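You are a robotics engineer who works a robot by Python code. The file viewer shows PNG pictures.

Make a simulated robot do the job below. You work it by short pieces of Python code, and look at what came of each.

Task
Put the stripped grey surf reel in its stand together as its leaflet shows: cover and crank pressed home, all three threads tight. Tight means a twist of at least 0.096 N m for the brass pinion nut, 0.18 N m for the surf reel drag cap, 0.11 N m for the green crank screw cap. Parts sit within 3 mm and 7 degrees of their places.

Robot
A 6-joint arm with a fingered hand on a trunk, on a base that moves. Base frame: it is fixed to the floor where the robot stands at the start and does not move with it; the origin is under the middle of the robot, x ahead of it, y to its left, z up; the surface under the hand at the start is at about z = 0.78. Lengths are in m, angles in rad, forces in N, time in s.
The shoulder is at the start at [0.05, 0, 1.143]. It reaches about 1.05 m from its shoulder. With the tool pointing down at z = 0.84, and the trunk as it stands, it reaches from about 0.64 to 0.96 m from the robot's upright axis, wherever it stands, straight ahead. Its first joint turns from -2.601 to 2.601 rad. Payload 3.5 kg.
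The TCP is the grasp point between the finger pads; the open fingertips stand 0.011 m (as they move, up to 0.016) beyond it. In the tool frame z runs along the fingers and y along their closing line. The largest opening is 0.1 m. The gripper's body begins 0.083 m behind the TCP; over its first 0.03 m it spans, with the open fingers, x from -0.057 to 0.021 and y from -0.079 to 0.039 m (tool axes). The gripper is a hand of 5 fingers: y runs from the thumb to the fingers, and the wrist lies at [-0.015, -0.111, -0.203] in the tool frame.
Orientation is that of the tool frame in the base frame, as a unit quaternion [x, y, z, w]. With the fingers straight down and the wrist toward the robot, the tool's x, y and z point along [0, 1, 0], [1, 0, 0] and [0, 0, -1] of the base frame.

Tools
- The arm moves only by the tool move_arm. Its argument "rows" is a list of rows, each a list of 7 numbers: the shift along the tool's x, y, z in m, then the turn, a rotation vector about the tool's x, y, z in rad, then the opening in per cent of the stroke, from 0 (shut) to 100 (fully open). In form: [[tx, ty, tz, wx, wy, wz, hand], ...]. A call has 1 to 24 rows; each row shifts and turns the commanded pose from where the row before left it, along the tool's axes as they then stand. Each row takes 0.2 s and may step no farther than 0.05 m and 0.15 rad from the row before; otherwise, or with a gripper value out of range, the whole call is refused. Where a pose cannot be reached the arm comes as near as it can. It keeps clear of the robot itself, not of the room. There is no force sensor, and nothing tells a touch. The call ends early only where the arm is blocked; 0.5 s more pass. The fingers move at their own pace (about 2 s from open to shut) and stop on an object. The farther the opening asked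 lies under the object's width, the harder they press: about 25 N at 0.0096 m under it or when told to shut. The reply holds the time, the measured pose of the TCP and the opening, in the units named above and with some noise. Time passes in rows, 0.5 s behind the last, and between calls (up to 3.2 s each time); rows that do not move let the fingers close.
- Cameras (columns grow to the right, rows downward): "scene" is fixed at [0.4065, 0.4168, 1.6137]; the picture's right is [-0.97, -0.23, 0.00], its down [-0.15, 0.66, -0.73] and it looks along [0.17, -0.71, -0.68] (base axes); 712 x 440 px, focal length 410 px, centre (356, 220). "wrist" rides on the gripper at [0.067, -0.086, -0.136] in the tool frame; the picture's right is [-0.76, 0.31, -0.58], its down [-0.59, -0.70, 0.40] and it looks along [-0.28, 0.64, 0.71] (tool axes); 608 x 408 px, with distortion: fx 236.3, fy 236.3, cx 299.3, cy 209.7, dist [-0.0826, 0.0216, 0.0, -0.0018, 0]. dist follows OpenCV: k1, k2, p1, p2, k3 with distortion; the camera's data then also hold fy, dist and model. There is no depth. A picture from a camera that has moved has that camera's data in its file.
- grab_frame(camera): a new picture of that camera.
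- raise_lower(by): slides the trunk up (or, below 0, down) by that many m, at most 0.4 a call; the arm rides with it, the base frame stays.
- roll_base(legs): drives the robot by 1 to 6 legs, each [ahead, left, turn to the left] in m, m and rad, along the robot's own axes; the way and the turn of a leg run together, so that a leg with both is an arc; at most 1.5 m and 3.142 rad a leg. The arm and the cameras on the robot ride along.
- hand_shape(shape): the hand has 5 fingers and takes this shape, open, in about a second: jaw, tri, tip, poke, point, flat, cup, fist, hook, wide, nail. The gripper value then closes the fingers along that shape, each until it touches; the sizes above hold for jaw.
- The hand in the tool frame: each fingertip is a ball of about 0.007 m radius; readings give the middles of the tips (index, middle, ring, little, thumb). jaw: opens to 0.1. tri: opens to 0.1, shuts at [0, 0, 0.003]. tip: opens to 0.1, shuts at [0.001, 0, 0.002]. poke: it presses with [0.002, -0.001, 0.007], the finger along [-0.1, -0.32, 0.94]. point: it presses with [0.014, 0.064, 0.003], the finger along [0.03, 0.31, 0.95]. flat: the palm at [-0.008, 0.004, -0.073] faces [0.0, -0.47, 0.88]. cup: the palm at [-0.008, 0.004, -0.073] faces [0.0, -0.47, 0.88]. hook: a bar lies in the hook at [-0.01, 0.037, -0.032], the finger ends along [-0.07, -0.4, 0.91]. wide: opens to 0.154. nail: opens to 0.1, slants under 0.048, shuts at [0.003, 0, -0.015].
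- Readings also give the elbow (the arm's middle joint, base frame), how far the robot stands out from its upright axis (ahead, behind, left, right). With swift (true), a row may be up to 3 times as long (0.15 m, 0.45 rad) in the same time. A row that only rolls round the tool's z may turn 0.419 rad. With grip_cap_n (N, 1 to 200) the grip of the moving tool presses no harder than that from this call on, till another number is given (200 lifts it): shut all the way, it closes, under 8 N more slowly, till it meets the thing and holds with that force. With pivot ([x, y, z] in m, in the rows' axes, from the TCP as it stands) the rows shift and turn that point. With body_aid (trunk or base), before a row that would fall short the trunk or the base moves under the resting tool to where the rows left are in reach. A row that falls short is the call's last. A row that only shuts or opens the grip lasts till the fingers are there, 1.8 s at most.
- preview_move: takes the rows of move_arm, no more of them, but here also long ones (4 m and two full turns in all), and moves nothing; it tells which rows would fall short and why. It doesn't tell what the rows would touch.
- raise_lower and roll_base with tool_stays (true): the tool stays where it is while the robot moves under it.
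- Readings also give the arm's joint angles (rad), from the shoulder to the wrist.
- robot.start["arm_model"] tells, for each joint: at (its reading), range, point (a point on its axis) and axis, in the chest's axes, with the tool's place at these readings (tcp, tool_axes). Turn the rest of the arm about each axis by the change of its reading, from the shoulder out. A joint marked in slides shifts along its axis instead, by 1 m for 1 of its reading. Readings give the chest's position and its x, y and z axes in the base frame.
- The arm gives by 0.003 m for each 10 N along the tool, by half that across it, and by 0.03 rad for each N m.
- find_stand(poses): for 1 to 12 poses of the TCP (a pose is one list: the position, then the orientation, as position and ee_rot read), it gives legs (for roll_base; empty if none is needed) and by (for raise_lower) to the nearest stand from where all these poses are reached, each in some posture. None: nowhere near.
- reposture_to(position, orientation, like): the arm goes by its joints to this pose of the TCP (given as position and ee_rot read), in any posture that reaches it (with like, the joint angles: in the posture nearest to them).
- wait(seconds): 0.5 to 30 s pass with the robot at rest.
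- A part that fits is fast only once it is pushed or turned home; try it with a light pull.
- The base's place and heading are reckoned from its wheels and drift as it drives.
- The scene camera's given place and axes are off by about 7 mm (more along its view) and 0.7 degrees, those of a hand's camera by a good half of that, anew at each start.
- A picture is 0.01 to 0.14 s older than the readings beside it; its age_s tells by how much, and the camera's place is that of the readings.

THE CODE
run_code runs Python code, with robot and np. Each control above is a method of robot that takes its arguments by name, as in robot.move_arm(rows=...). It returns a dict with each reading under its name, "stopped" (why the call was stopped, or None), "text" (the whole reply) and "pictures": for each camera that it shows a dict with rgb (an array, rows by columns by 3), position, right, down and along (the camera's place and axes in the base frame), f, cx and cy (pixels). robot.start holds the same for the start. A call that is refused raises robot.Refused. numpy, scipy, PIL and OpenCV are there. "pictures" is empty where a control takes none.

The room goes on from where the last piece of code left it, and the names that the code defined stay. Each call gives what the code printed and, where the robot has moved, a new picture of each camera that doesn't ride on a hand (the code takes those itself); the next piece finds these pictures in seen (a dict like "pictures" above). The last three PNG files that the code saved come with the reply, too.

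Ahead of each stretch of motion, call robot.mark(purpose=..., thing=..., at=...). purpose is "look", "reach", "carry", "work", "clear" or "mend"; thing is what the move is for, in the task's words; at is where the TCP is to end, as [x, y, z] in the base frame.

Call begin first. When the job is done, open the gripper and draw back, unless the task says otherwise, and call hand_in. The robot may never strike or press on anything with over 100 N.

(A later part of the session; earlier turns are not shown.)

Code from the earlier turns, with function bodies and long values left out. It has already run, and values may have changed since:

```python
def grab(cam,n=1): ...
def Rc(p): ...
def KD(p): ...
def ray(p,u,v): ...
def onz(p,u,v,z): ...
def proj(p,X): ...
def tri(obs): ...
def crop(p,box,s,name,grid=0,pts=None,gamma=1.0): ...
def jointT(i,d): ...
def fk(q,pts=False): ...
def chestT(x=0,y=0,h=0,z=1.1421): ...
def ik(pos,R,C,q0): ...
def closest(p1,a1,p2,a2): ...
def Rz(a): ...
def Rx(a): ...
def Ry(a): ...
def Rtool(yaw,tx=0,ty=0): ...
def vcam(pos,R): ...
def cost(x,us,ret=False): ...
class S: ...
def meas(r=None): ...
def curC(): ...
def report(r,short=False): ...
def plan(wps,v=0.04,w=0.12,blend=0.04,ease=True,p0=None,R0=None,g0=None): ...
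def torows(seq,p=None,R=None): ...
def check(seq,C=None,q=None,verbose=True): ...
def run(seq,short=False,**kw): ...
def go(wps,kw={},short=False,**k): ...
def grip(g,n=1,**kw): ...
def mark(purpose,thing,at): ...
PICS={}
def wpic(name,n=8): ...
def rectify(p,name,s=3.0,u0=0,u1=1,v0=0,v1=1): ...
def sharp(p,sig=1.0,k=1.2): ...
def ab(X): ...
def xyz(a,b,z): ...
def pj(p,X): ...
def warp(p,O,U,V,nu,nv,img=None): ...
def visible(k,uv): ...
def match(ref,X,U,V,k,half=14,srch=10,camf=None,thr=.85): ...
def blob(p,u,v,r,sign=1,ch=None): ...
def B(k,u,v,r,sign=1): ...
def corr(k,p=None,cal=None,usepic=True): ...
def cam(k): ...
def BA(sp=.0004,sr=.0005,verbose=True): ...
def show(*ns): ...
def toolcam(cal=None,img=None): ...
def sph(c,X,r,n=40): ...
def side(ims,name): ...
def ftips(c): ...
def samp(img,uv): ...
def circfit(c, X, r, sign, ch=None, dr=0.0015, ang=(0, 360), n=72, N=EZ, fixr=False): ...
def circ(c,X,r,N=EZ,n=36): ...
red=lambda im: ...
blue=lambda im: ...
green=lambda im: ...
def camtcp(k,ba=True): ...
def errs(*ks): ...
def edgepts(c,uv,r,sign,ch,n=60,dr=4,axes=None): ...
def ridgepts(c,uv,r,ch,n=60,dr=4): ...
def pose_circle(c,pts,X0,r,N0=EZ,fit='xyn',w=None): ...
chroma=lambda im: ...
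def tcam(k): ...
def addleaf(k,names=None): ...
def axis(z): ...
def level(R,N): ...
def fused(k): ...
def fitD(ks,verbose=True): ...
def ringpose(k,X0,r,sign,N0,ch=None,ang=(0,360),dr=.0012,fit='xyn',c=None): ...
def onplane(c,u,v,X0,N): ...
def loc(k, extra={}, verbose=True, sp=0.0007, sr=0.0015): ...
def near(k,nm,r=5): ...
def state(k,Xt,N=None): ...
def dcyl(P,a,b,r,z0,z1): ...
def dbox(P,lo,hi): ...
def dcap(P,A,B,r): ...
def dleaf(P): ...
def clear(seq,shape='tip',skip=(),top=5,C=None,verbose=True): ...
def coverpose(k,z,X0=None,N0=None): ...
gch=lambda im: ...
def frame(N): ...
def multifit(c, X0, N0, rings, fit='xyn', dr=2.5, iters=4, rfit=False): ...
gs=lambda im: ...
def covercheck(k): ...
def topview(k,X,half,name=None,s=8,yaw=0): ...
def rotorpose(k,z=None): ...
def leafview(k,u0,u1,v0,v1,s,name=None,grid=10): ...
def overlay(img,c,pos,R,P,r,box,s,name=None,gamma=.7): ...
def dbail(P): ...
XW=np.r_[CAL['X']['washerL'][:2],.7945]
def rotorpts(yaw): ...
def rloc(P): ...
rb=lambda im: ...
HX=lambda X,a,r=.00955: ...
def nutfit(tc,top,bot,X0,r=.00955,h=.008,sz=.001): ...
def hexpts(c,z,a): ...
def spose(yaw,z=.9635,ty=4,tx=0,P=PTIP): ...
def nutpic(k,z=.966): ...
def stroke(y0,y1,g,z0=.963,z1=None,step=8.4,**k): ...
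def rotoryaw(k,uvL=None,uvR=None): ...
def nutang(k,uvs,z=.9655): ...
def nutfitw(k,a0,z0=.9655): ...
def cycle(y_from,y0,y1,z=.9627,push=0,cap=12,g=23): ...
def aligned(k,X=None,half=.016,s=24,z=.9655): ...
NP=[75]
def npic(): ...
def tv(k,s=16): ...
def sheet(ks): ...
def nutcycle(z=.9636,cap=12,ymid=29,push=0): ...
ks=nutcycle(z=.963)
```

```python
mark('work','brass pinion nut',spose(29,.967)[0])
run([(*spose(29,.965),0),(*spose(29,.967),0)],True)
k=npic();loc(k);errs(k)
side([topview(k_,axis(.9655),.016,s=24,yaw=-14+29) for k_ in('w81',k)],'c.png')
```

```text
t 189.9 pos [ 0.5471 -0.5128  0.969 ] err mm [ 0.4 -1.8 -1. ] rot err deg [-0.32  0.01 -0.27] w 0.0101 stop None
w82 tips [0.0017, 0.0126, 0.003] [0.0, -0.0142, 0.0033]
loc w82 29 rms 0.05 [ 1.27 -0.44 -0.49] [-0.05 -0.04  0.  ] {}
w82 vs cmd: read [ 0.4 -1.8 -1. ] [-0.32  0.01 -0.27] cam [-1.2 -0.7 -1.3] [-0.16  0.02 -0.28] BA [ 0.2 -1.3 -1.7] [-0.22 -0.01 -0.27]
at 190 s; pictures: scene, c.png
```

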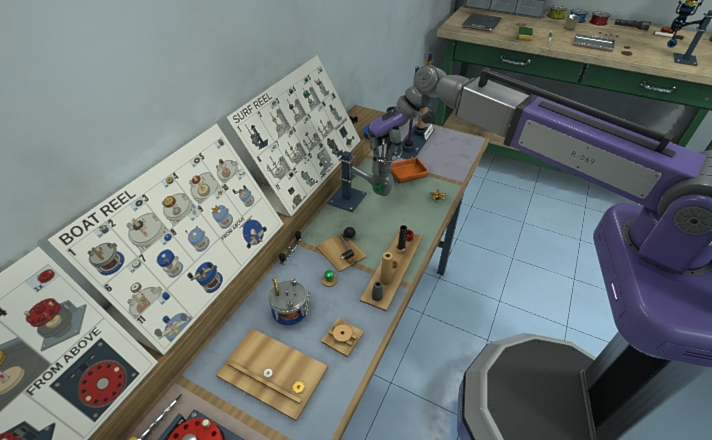

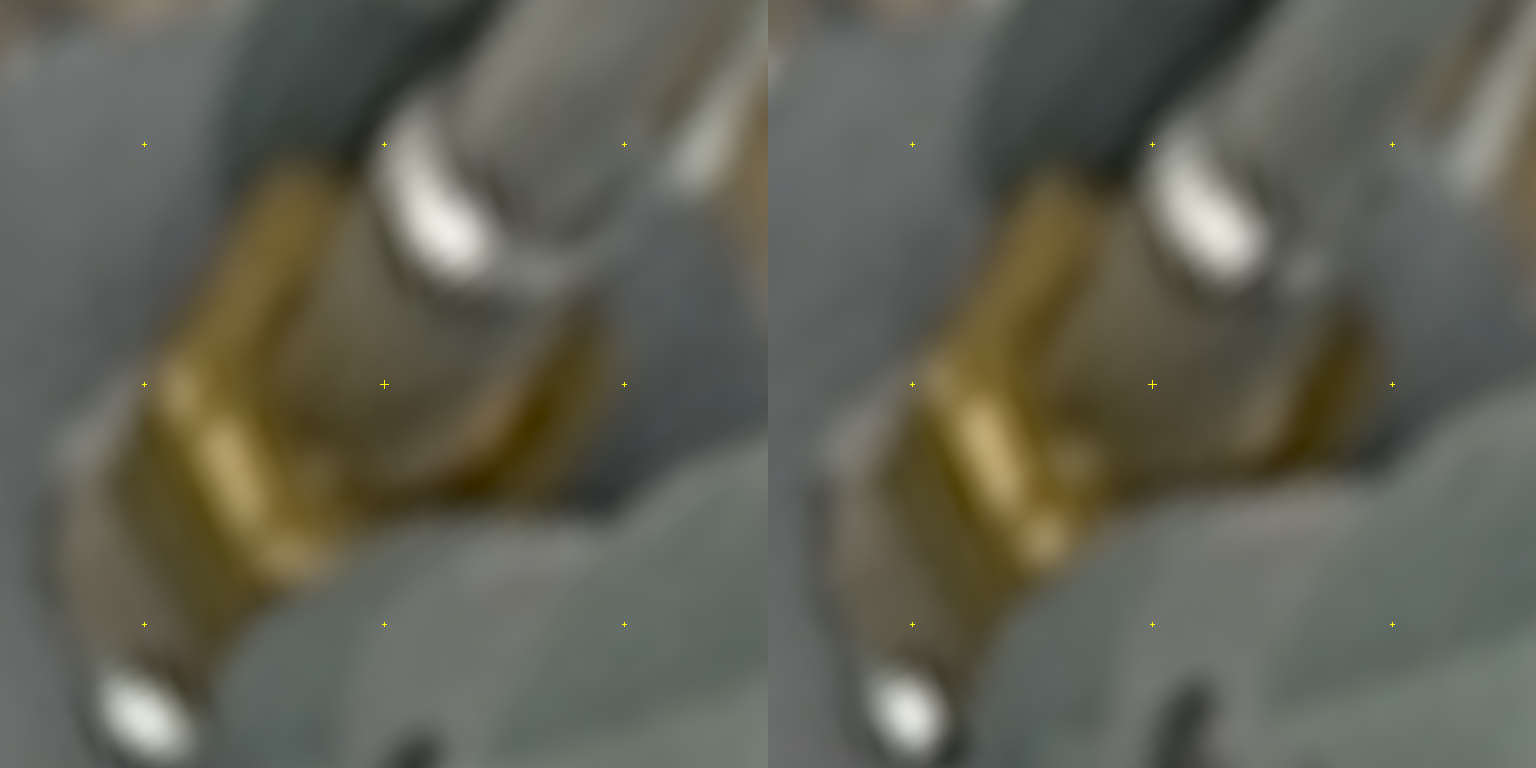

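```python
run([(*spose(29,.963),0)],True)
ks=nutcycle(z=.963);errs(*ks)
for k in ks: loc(k)
sheet(['w81']+ks)
```

```text
t 190.5 pos [ 0.5461 -0.513   0.9675] err mm [-0.6 -2.   1.5] rot err deg [-0.23 -0.06 -0.21] w 0.0102 stop None
t 192.0 pos [ 0.5455 -0.5109  0.9666] err mm [-1.   0.4  0.6] rot err deg [-0.04  0.06 -0.2 ] w 0.0102 stop None
w83 tips [0.0003, 0.0121, 0.003] [0.0007, -0.0134, 0.0033]
t 196.4 pos [ 0.5469 -0.5111  0.9672] err mm [ 0.2 -0.1  1.2] rot err deg [-0.09  0.12 -0.04] w 0.0093 stop None
w84 tips [0.0021, 0.0118, 0.0033] [-0.0027, -0.014, 0.0034]
w83 vs cmd: read [-1.   0.4  0.6] [-0.04  0.06 -0.2 ] cam [-1.5 -1.   2.3] [-0.05  0.06 -0.12] BA [-1.5 -1.   2.3] [-0.05  0.06 -0.12]
w84 vs cmd: read [ 0.2 -0.1  1.2] [-0.09  0.12 -0.04] cam [-0.9 -1.5  0.4] [-0.32  0.06 -0.04] BA [-0.9 -1.5  0.4] [-0.32  0.06 -0.04]
loc w83 37 rms 0.06 [ 0.73  0.41 -1.18] [-0.12  0.01 -0.02] {}
loc w84 29 rms 0.05 [ 0.82  0.53 -0.19] [ 0.06 -0.01  0.1 ] {}
at 197 s; pictures: scene, a.png, b.png
```

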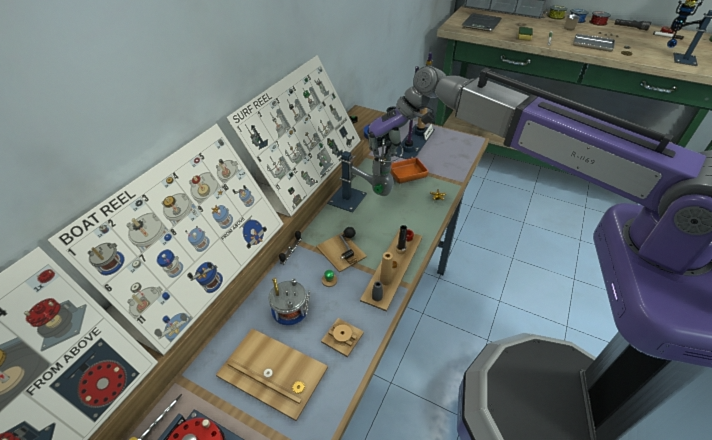

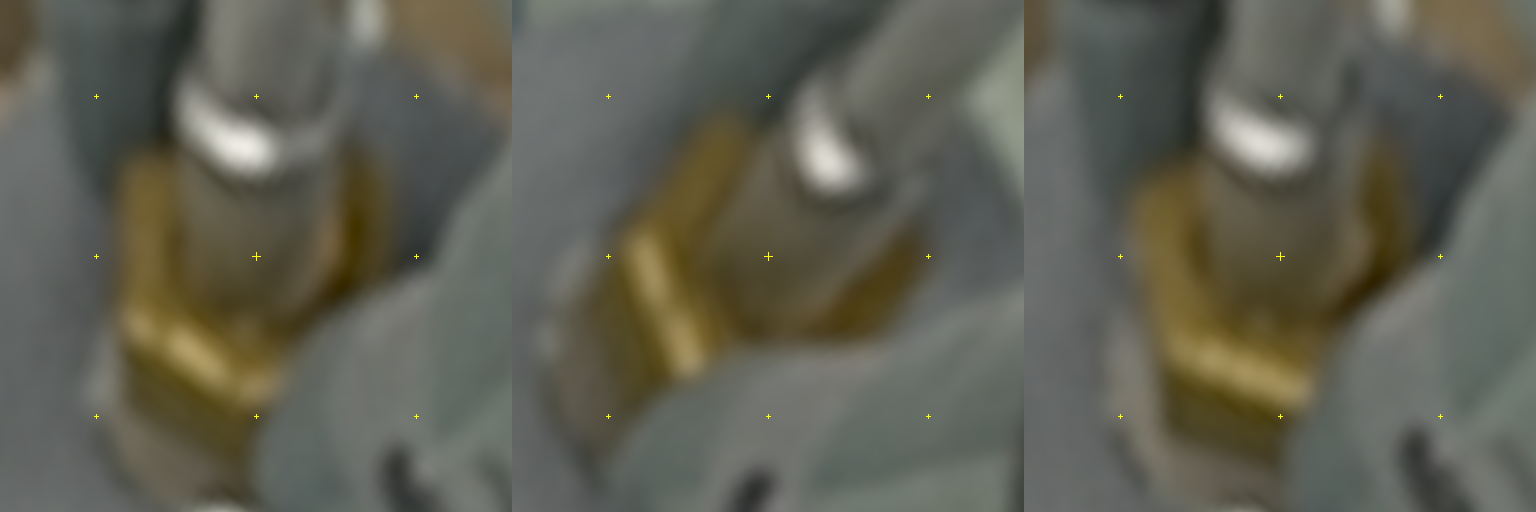

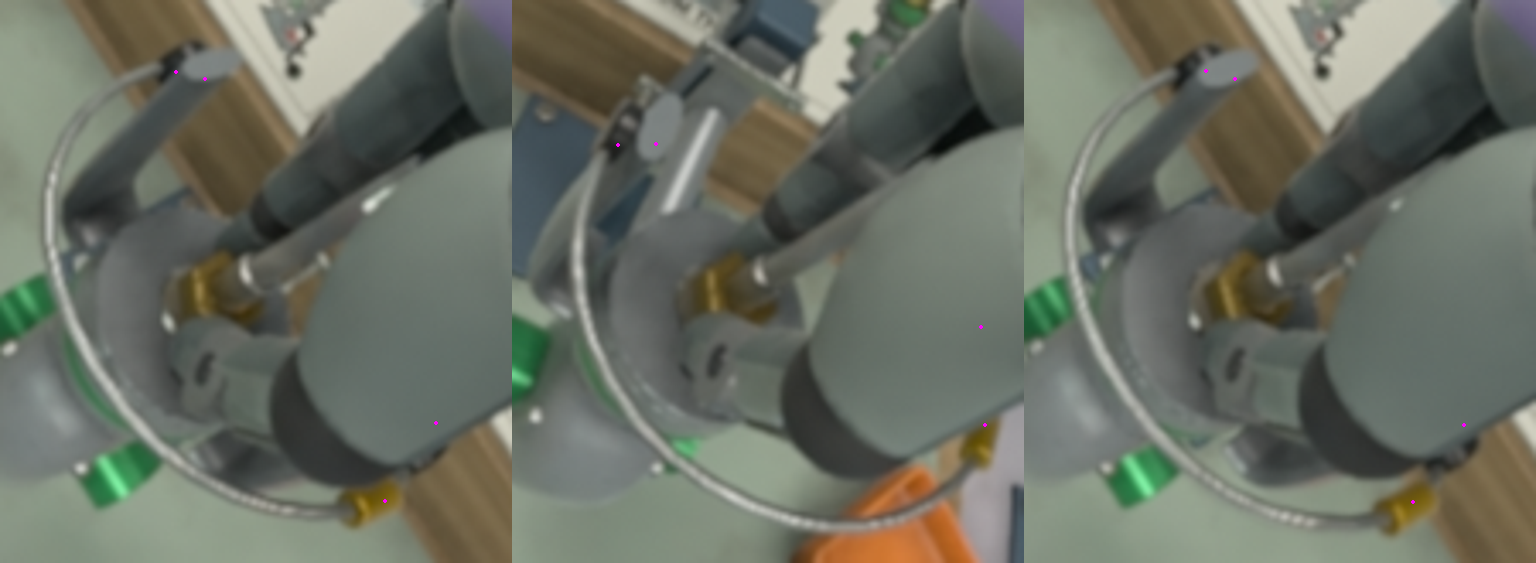

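```python
mark('work','brass pinion nut',spose(13,.9622)[0])
run([(*spose(29,.9624),0)]+stroke(29,13,0,.9622,.9622,step=5.4),True,grip_cap_n=22);S.yaw=13
k=npic();loc(k);errs(k);sheet(['w83','w84',k])
```

```text
t 197.7 pos [ 0.5457 -0.5125  0.9675] err mm [-0.9 -1.4  2.3] rot err deg [ 0.05 -0.13 -0.06] w 0.0082 stop None
w85 tips [0.001, 0.0125, 0.0029] [-0.001, -0.014, 0.0026]
loc w85 34 rms 0.05 [ 0.66  0.16 -0.92] [0.01 0.03 0.08] {}
w85 vs cmd: read [-0.9 -1.4  2.3] [ 0.05 -0.13 -0.06] cam [-1.1 -0.4  2. ] [ 0.06 -0.14 -0.  ] BA [-0.5 -0.1  1. ] [ 0.07 -0.11  0.08]
at 198 s; pictures: scene, a.png, b.png
```

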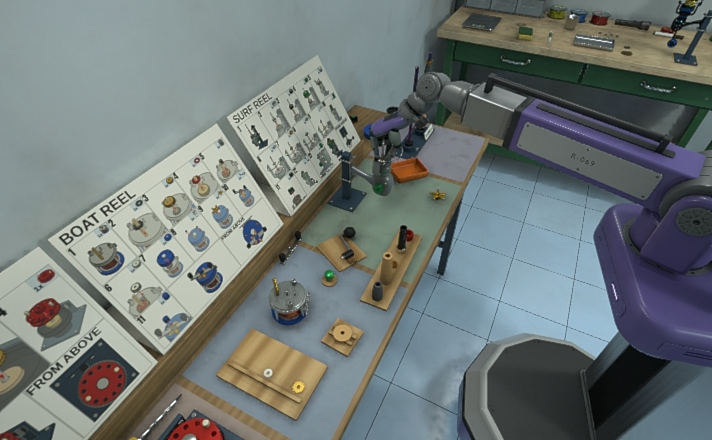

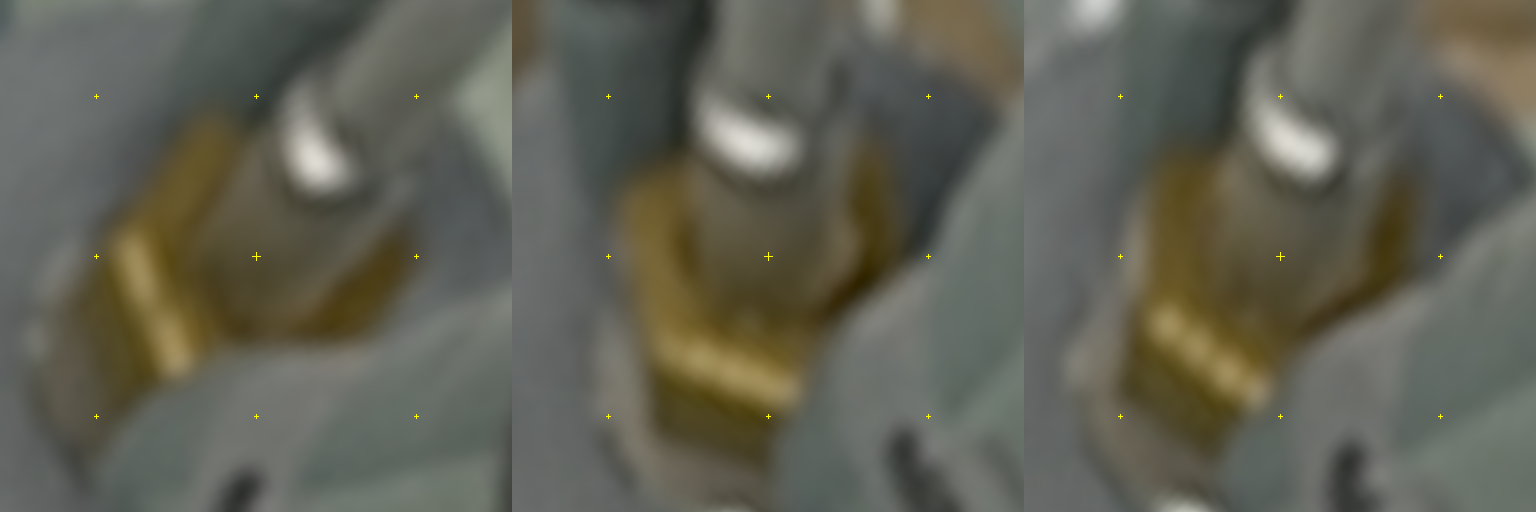

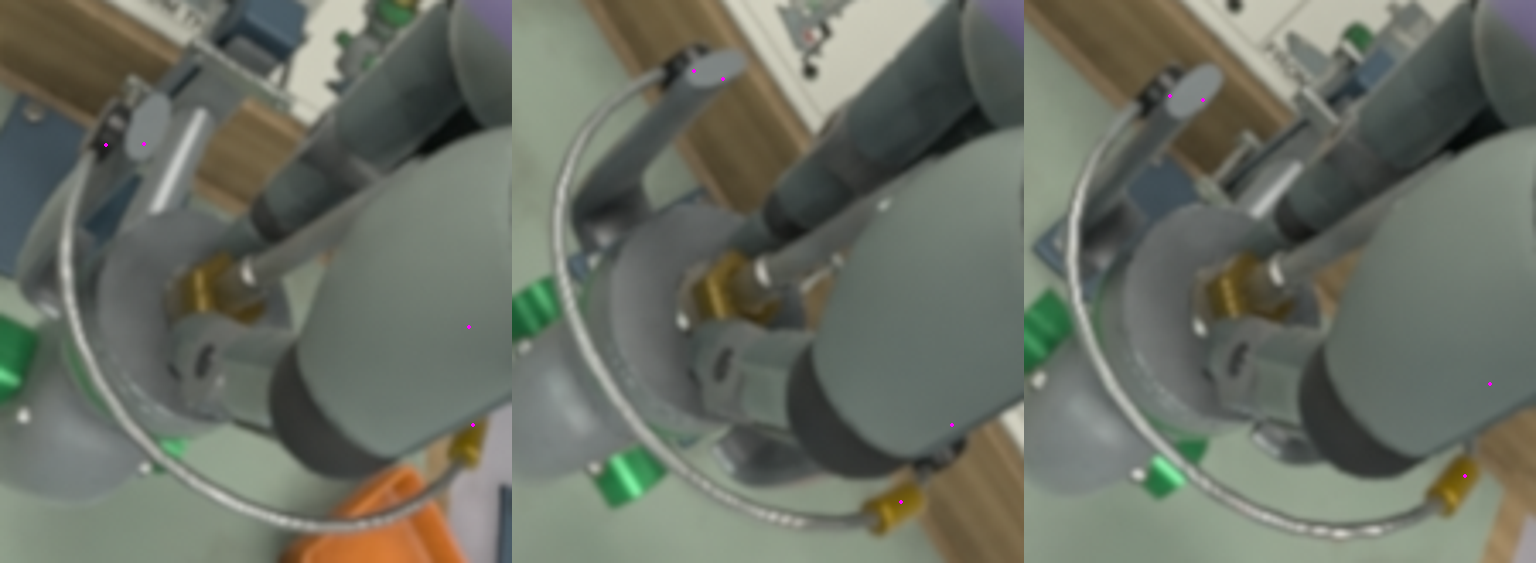

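```python
mark('work','brass pinion nut',spose(-6,.9622)[0])
run(stroke(13,-6,0,.9622,.9622,step=6.5),True);S.yaw=-6
k=npic();loc(k);errs(k);sheet(['w83','w85',k])
```

```text
t 198.7 pos [ 0.5455 -0.5123  0.9673] err mm [-1.  -1.   2.1] rot err deg [ 0.03 -0.04 -0.05] w 0.0075 stop None
w86 tips [0.001, 0.0125, 0.0029] [-0.0016, -0.0143, 0.0025]
loc w86 37 rms 0.05 [ 0.01  0.05 -0.01] [-0.05  0.04  0.04] {}
w86 vs cmd: read [-1.  -1.   2.1] [ 0.03 -0.04 -0.05] cam [-0.7 -0.1  1.1] [-0.17 -0.02 -0.26] BA [-0.7 -0.1  1.1] [-0.22  0.03 -0.22]
at 199 s; pictures: scene, a.png, b.png
```

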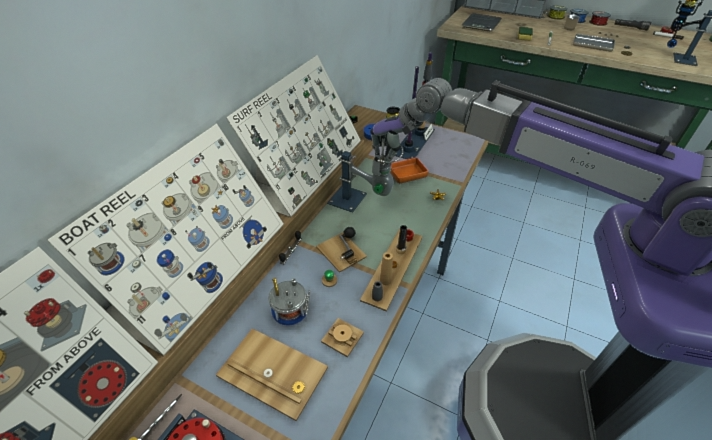

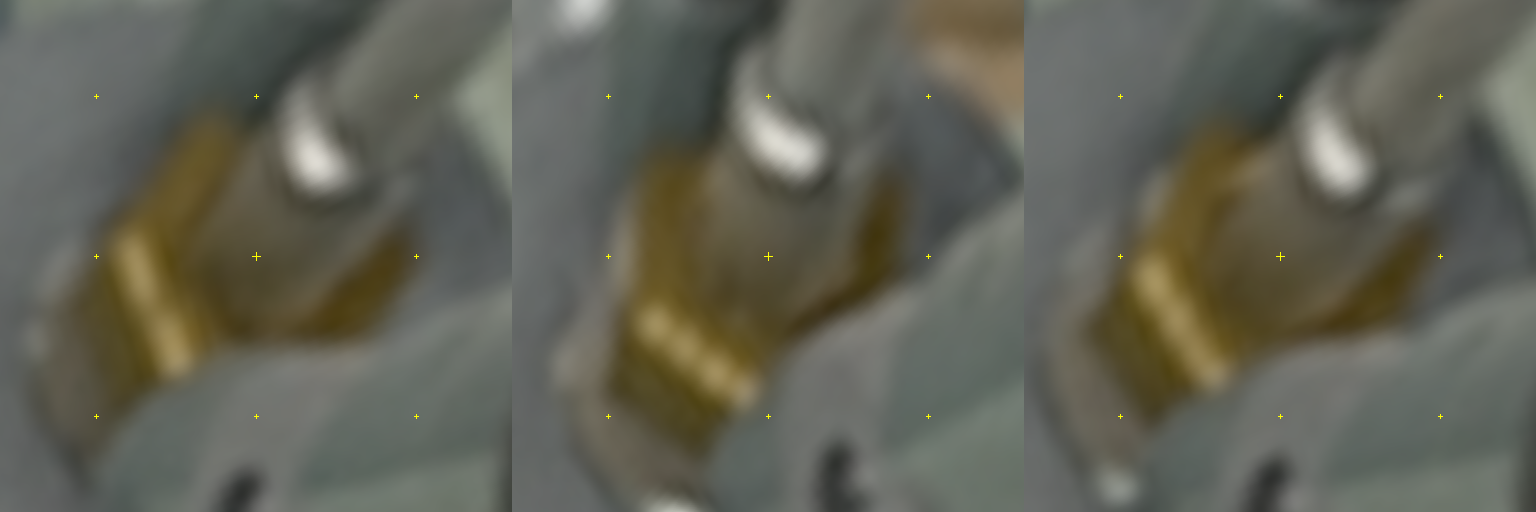

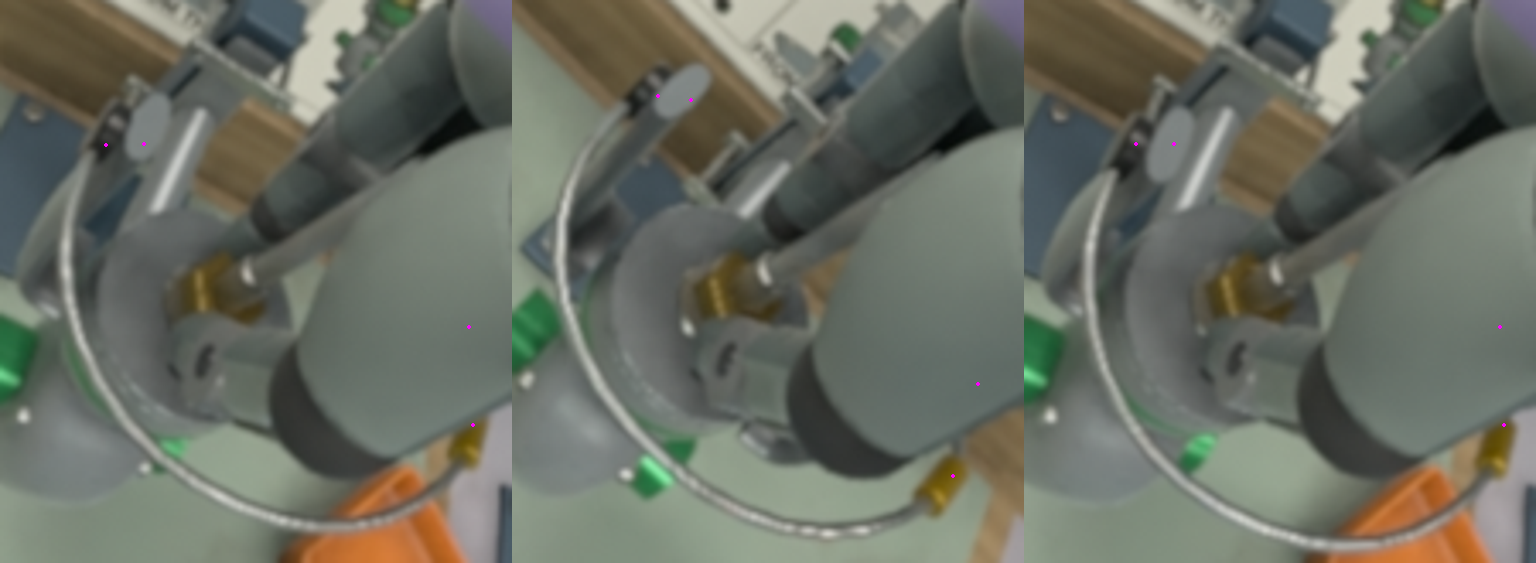

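```python
def nutcycle(z=.9624,cap=22,ymid=29,yend=-4,y0=59):
    ks=[]
    if S.yaw>yend:
        mark('work','brass pinion nut',spose(yend,z)[0]);run(stroke(S.yaw,yend,0,z,z),True);ks.append(npic());S.yaw=yend
    seq=[(*spose(S.yaw,z),23)]+stroke(S.yaw,y0,23,z+.0008,z+.0008)
    mark('work','brass pinion nut',spose(ymid,z)[0])
    r=run(seq+[(*spose(y0,z),0)]+stroke(y0,ymid,0,z,z),True,grip_cap_n=cap);S.yaw=ymid;ks.append(npic())
    if 'out of reach' in r['text']: print('SHORT',r['text'])
    for k in ks: loc(k,verbose=False)
    errs(*ks);return ks
ks=nutcycle();sheet(['w86']+ks)
```

```text
t 203.2 pos [ 0.546  -0.5103  0.9658] err mm [-0.7  0.7  0.4] rot err deg [0.37 0.34 0.05] w 0.009 stop None
w87 tips [0.0013, 0.0111, 0.0029] [-0.0024, -0.0148, 0.0019]
w87 vs cmd: read [-0.7  0.7  0.4] [0.37 0.34 0.05] cam [0.5 0.2 1.3] [0.21 0.16 0.07] BA [0.3 0.4 0. ] [0.26 0.2  0.1 ]
at 203 s; pictures: scene, a.png, b.png
```

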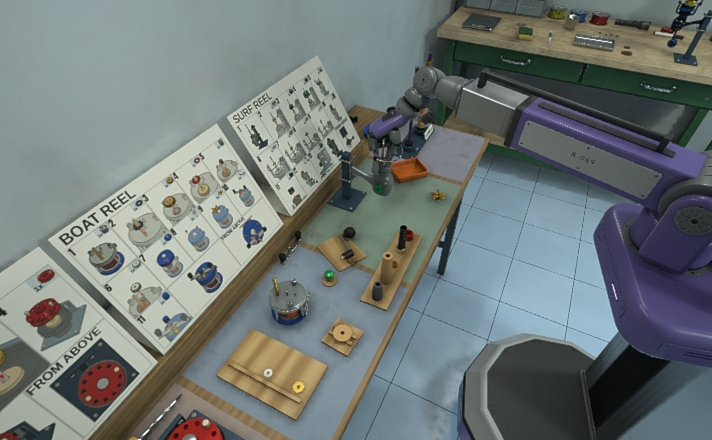

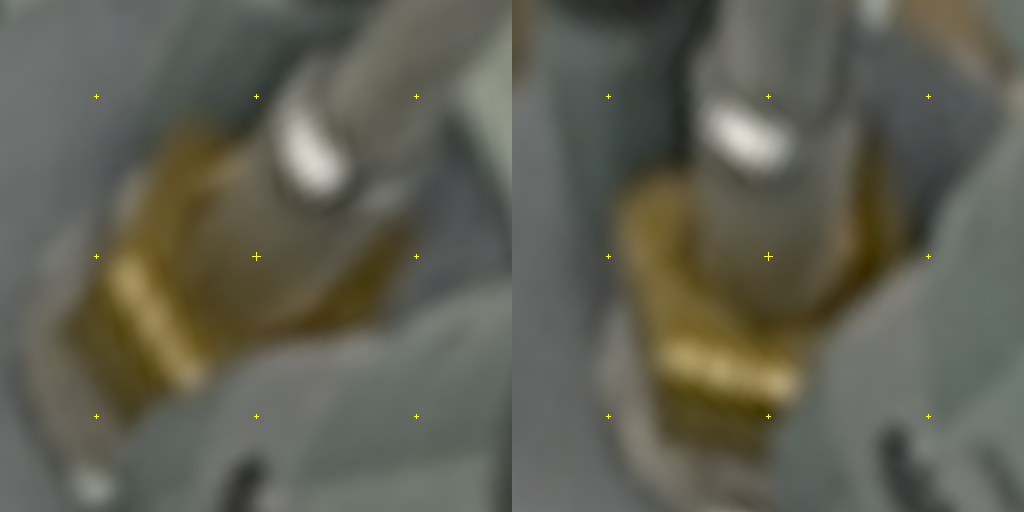

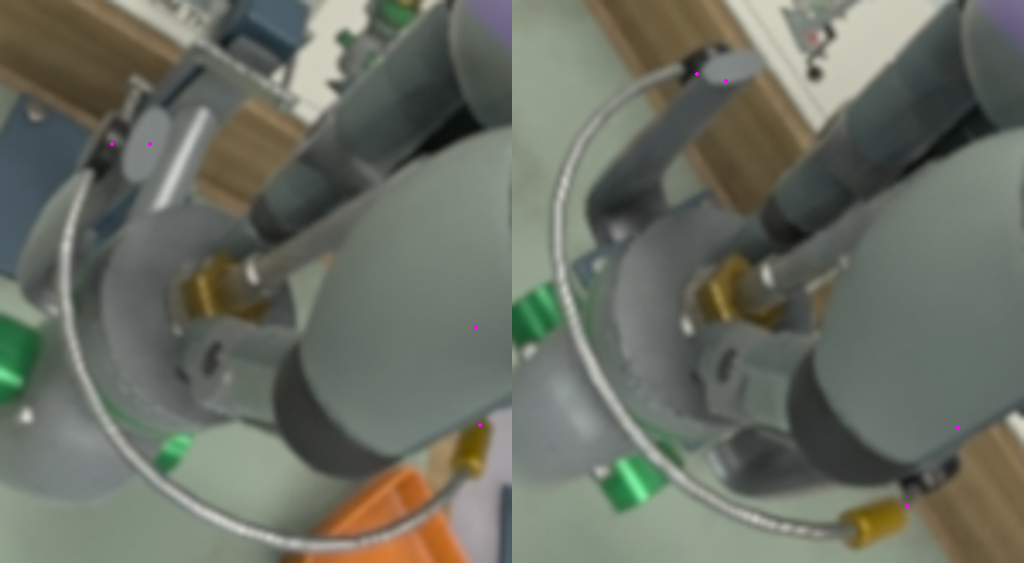

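```python
mark('work','brass pinion nut',spose(14,.9624)[0])
run(stroke(29,14,0,.9624,.9624,step=5.1),True);S.yaw=14
k=npic();loc(k,verbose=False);errs(k);sheet(['w86','w87',k])
```

```text
t 204.2 pos [ 0.5455 -0.5112  0.9657] err mm [-1.1 -0.1  0.3] rot err deg [ 0.05 -0.01  0.16] w 0.0085 stop None
w88 tips [0.0013, 0.0111, 0.0029] [-0.0005, -0.0141, 0.0023]
w88 vs cmd: read [-1.1 -0.1  0.3] [ 0.05 -0.01  0.16] cam [-0.7  0.2 -0.3] [ 0.08 -0.06  0.21] BA [-0.1 -0.2  0.1] [ 0.07 -0.11  0.18]
at 204 s; pictures: scene, a.png, b.png
```

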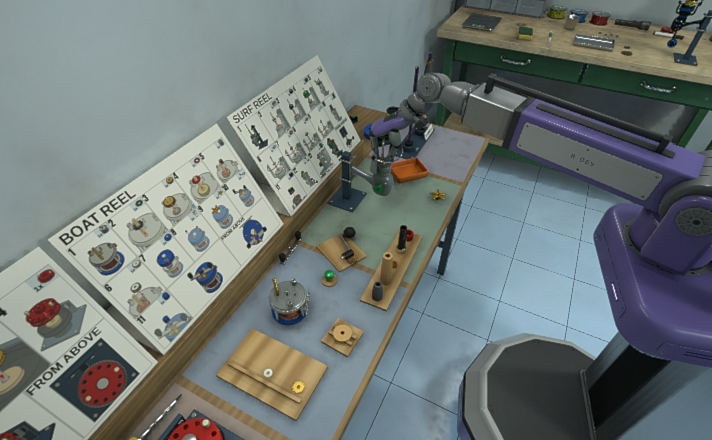

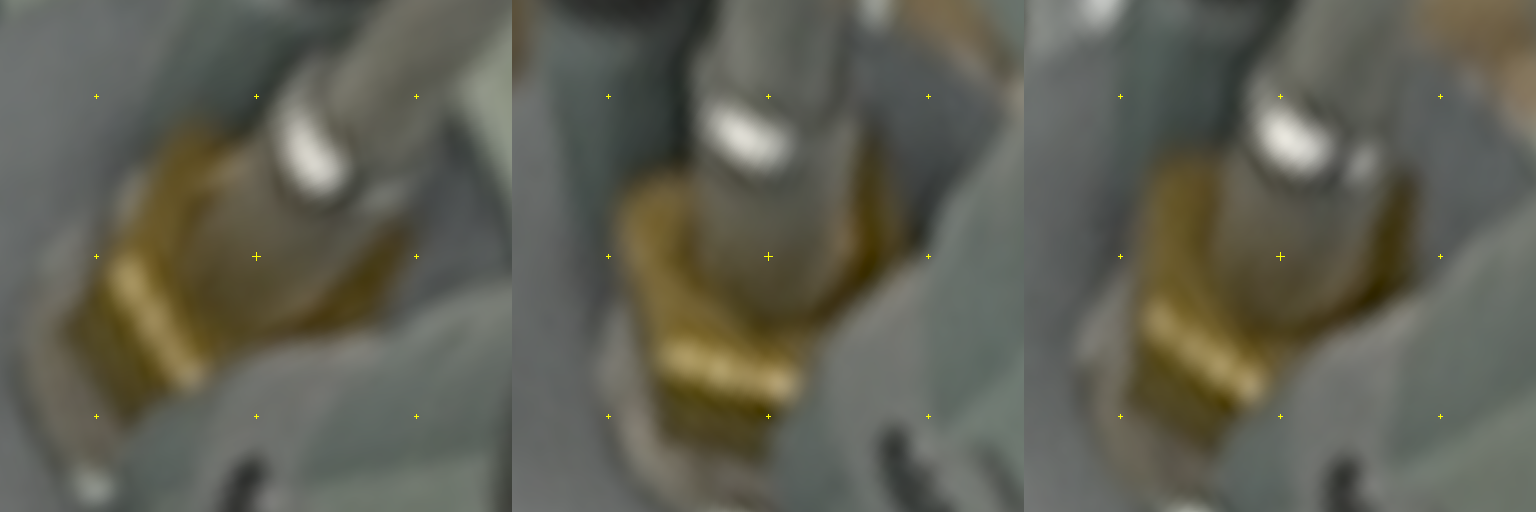

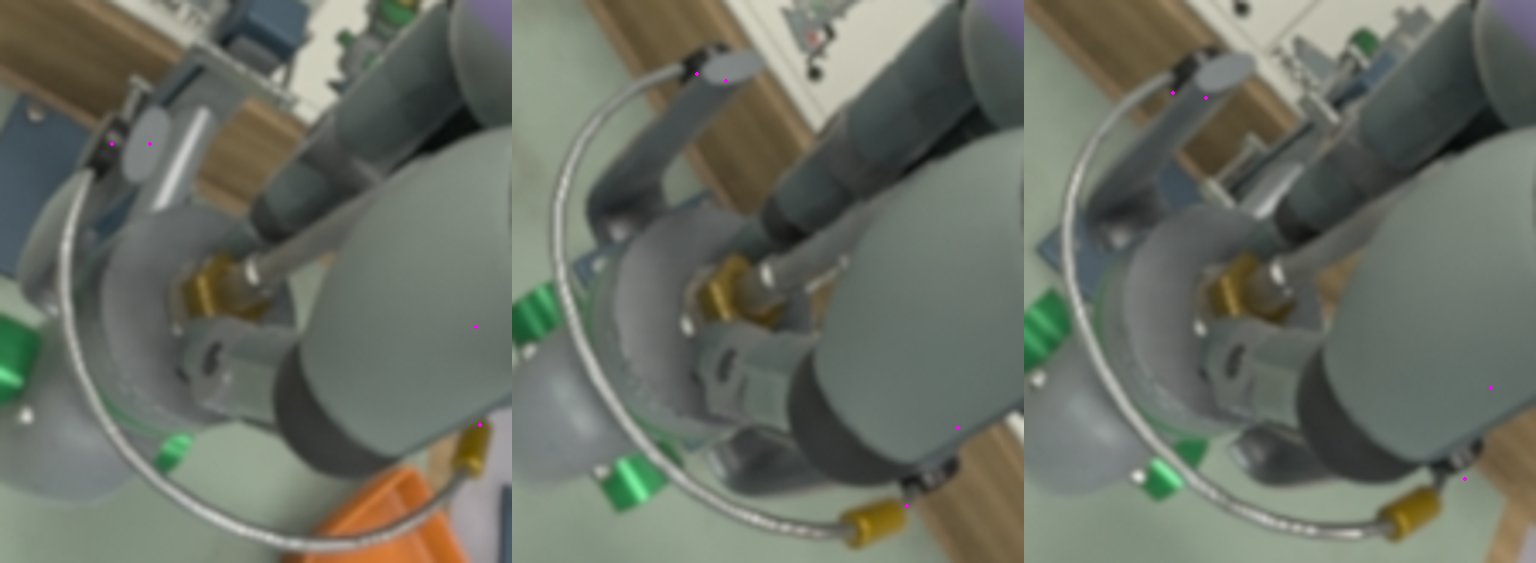

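```python
ks=nutcycle(z=.963);sheet(['w88']+ks)
```

```text
t 205.5 pos [ 0.5462 -0.512   0.9674] err mm [-0.3 -0.7  1.4] rot err deg [-0.11  0.24 -0.06] w 0.008 stop None
w89 tips [0.0013, 0.0111, 0.0029] [0.0004, -0.0149, 0.0032]
t 210.7 pos [ 0.546  -0.5121  0.9674] err mm [-0.7 -1.1  1.4] rot err deg [-0.04  0.37  0.06] w 0.0106 stop None
w90 tips [0.0015, 0.0122, 0.0028] [0.0005, -0.0139, 0.0029]
w89 vs cmd: read [-0.3 -0.7  1.4] [-0.11  0.24 -0.06] cam [-0.5 -1.3  0.5] [-0.06  0.22 -0.1 ] BA [-0.3 -0.7  0.1] [-0.1   0.2  -0.09]
w90 vs cmd: read [-0.7 -1.1  1.4] [-0.04  0.37  0.06] cam [-0.5 -1.3 -0.2] [ 0.08  0.27 -0.09] BA [-0.3 -0.8 -0.3] [ 0.03  0.24 -0.02]
at 211 s; pictures: scene, a.png, b.png
```

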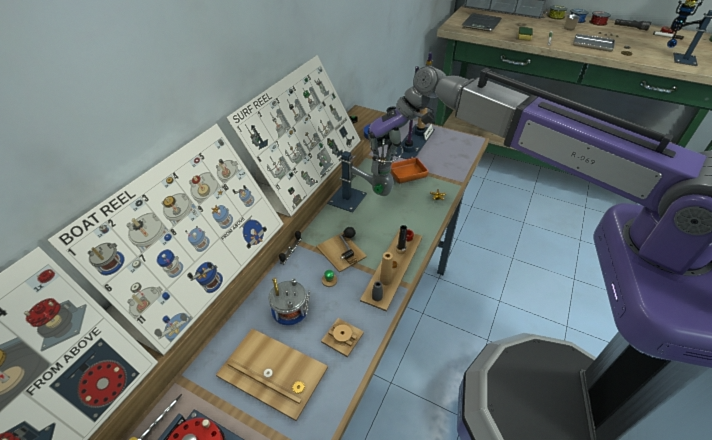

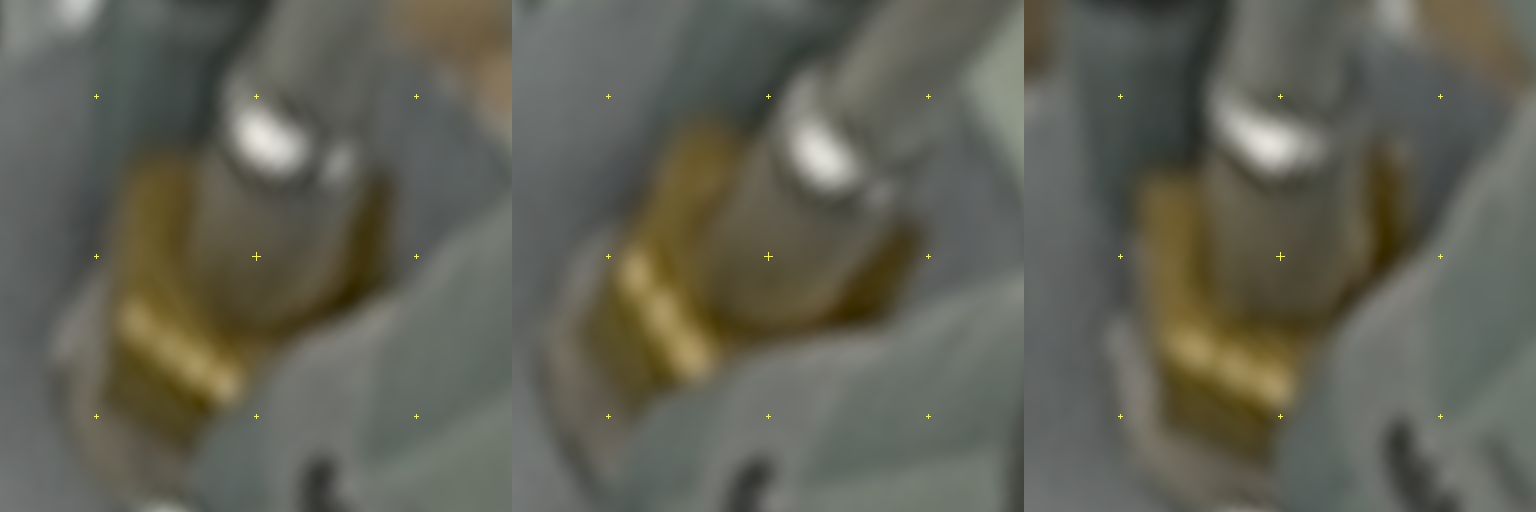

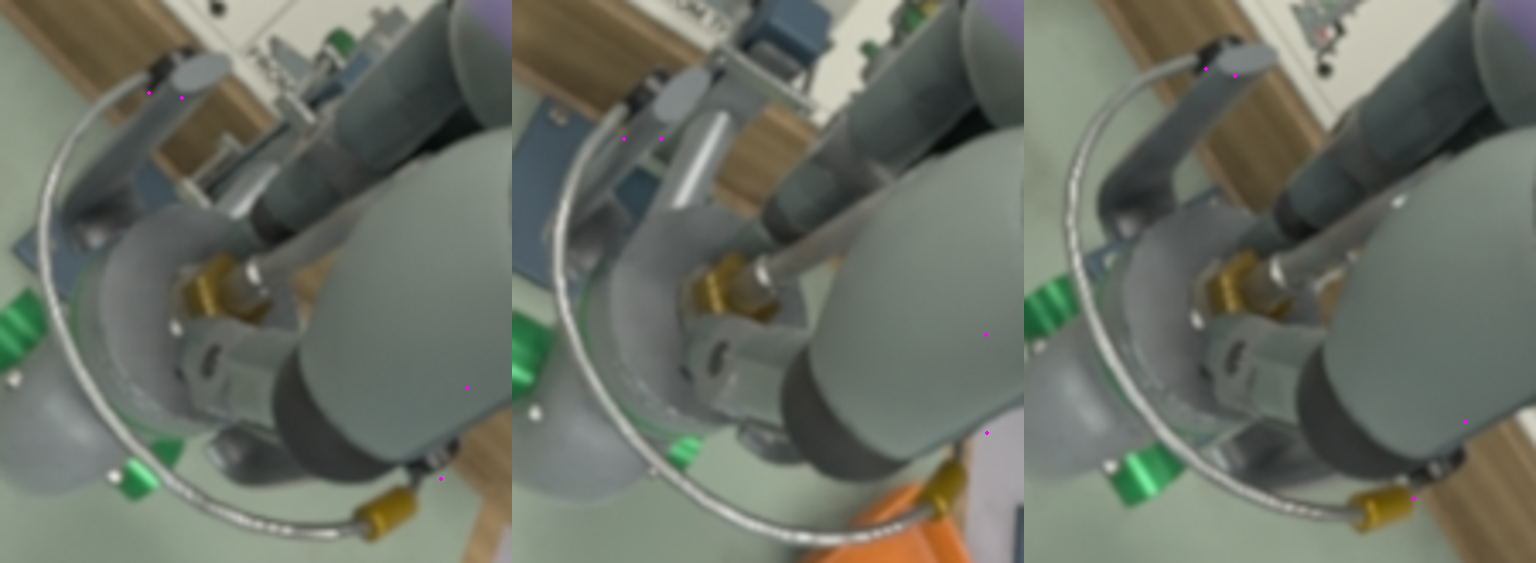

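```python
loc('w74',verbose=True)
def ov(k,a,zt=.966,box=None,s=20,g=.6):
    c=cam(k);u,v=pj(c,axis(.961))[0];box=(int(u-22),int(v-22),int(u+22),int(v+22))
    pts=np.r_[pj(c,HX(axis(zt),a-14+30)),pj(c,HX(axis(zt-.008),a-14+30)),circ(c,axis(.956),.0105,n=40),circ(c,axis(.98),.00435,n=16)]
    return crop(sharp(c),box,s,None,grid=10,gamma=g,pts=pts)
side([ov('w73',2),ov('w74',2)],'a.png');side([ov('w63',5),ov('w67',11)],'b.png')
print(XW,[k for k in PICS])
```

```text
loc w74 28 rms 0.15 [ 0.   -0.3  -3.36] [ 0.17 -0.19  0.17] {}
[0.5966 0.0237 0.7945] ['w0', 'w1', 'w2', 'w3', 'w4', 'S', 'w5', 'w6', 'w7', 'w7b', 'w8', 'w9', 'S9', 'w10', 'w11', 'w12', 'w13', 'w14', 'w15', 'w16', 'w17', 'w18', 'w19', 'w20', 'w21', 'w22', 'w23', 'w24', 'w25', 'w26', 'w27', 'w28', 'w29', 'w30', 'w31', 'w32', 'w33', 'w34', 'w35', 'w36', 'w37', 'w38', 'w39', 'w40', 'w41', 'w42', 'w43', 'w44', 'w45', 'w46', 'w47', 'w48', 'w49', 'w50', 'w51', 'w52', 'w53', 'w54', 'w55', 'w56', 'w57', 'w58', 'w59', 'w60', 'w61', 'w62', 'w63', 'S63', 'w64', 'w65', 'w66', 'S66', 'w67', 'w68', 'w69', 'w70', 'w71', 'w72', 'w73', 'w74', 'w75', 'w76', 'w77', 'w78', 'w79', 'w80', 'w81', 'w82', 'w83', 'w84', 'w85', 'w86', 'w87', 'w88', 'w89', 'w90']
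at 211 s; pictures: a.png, b.png
```

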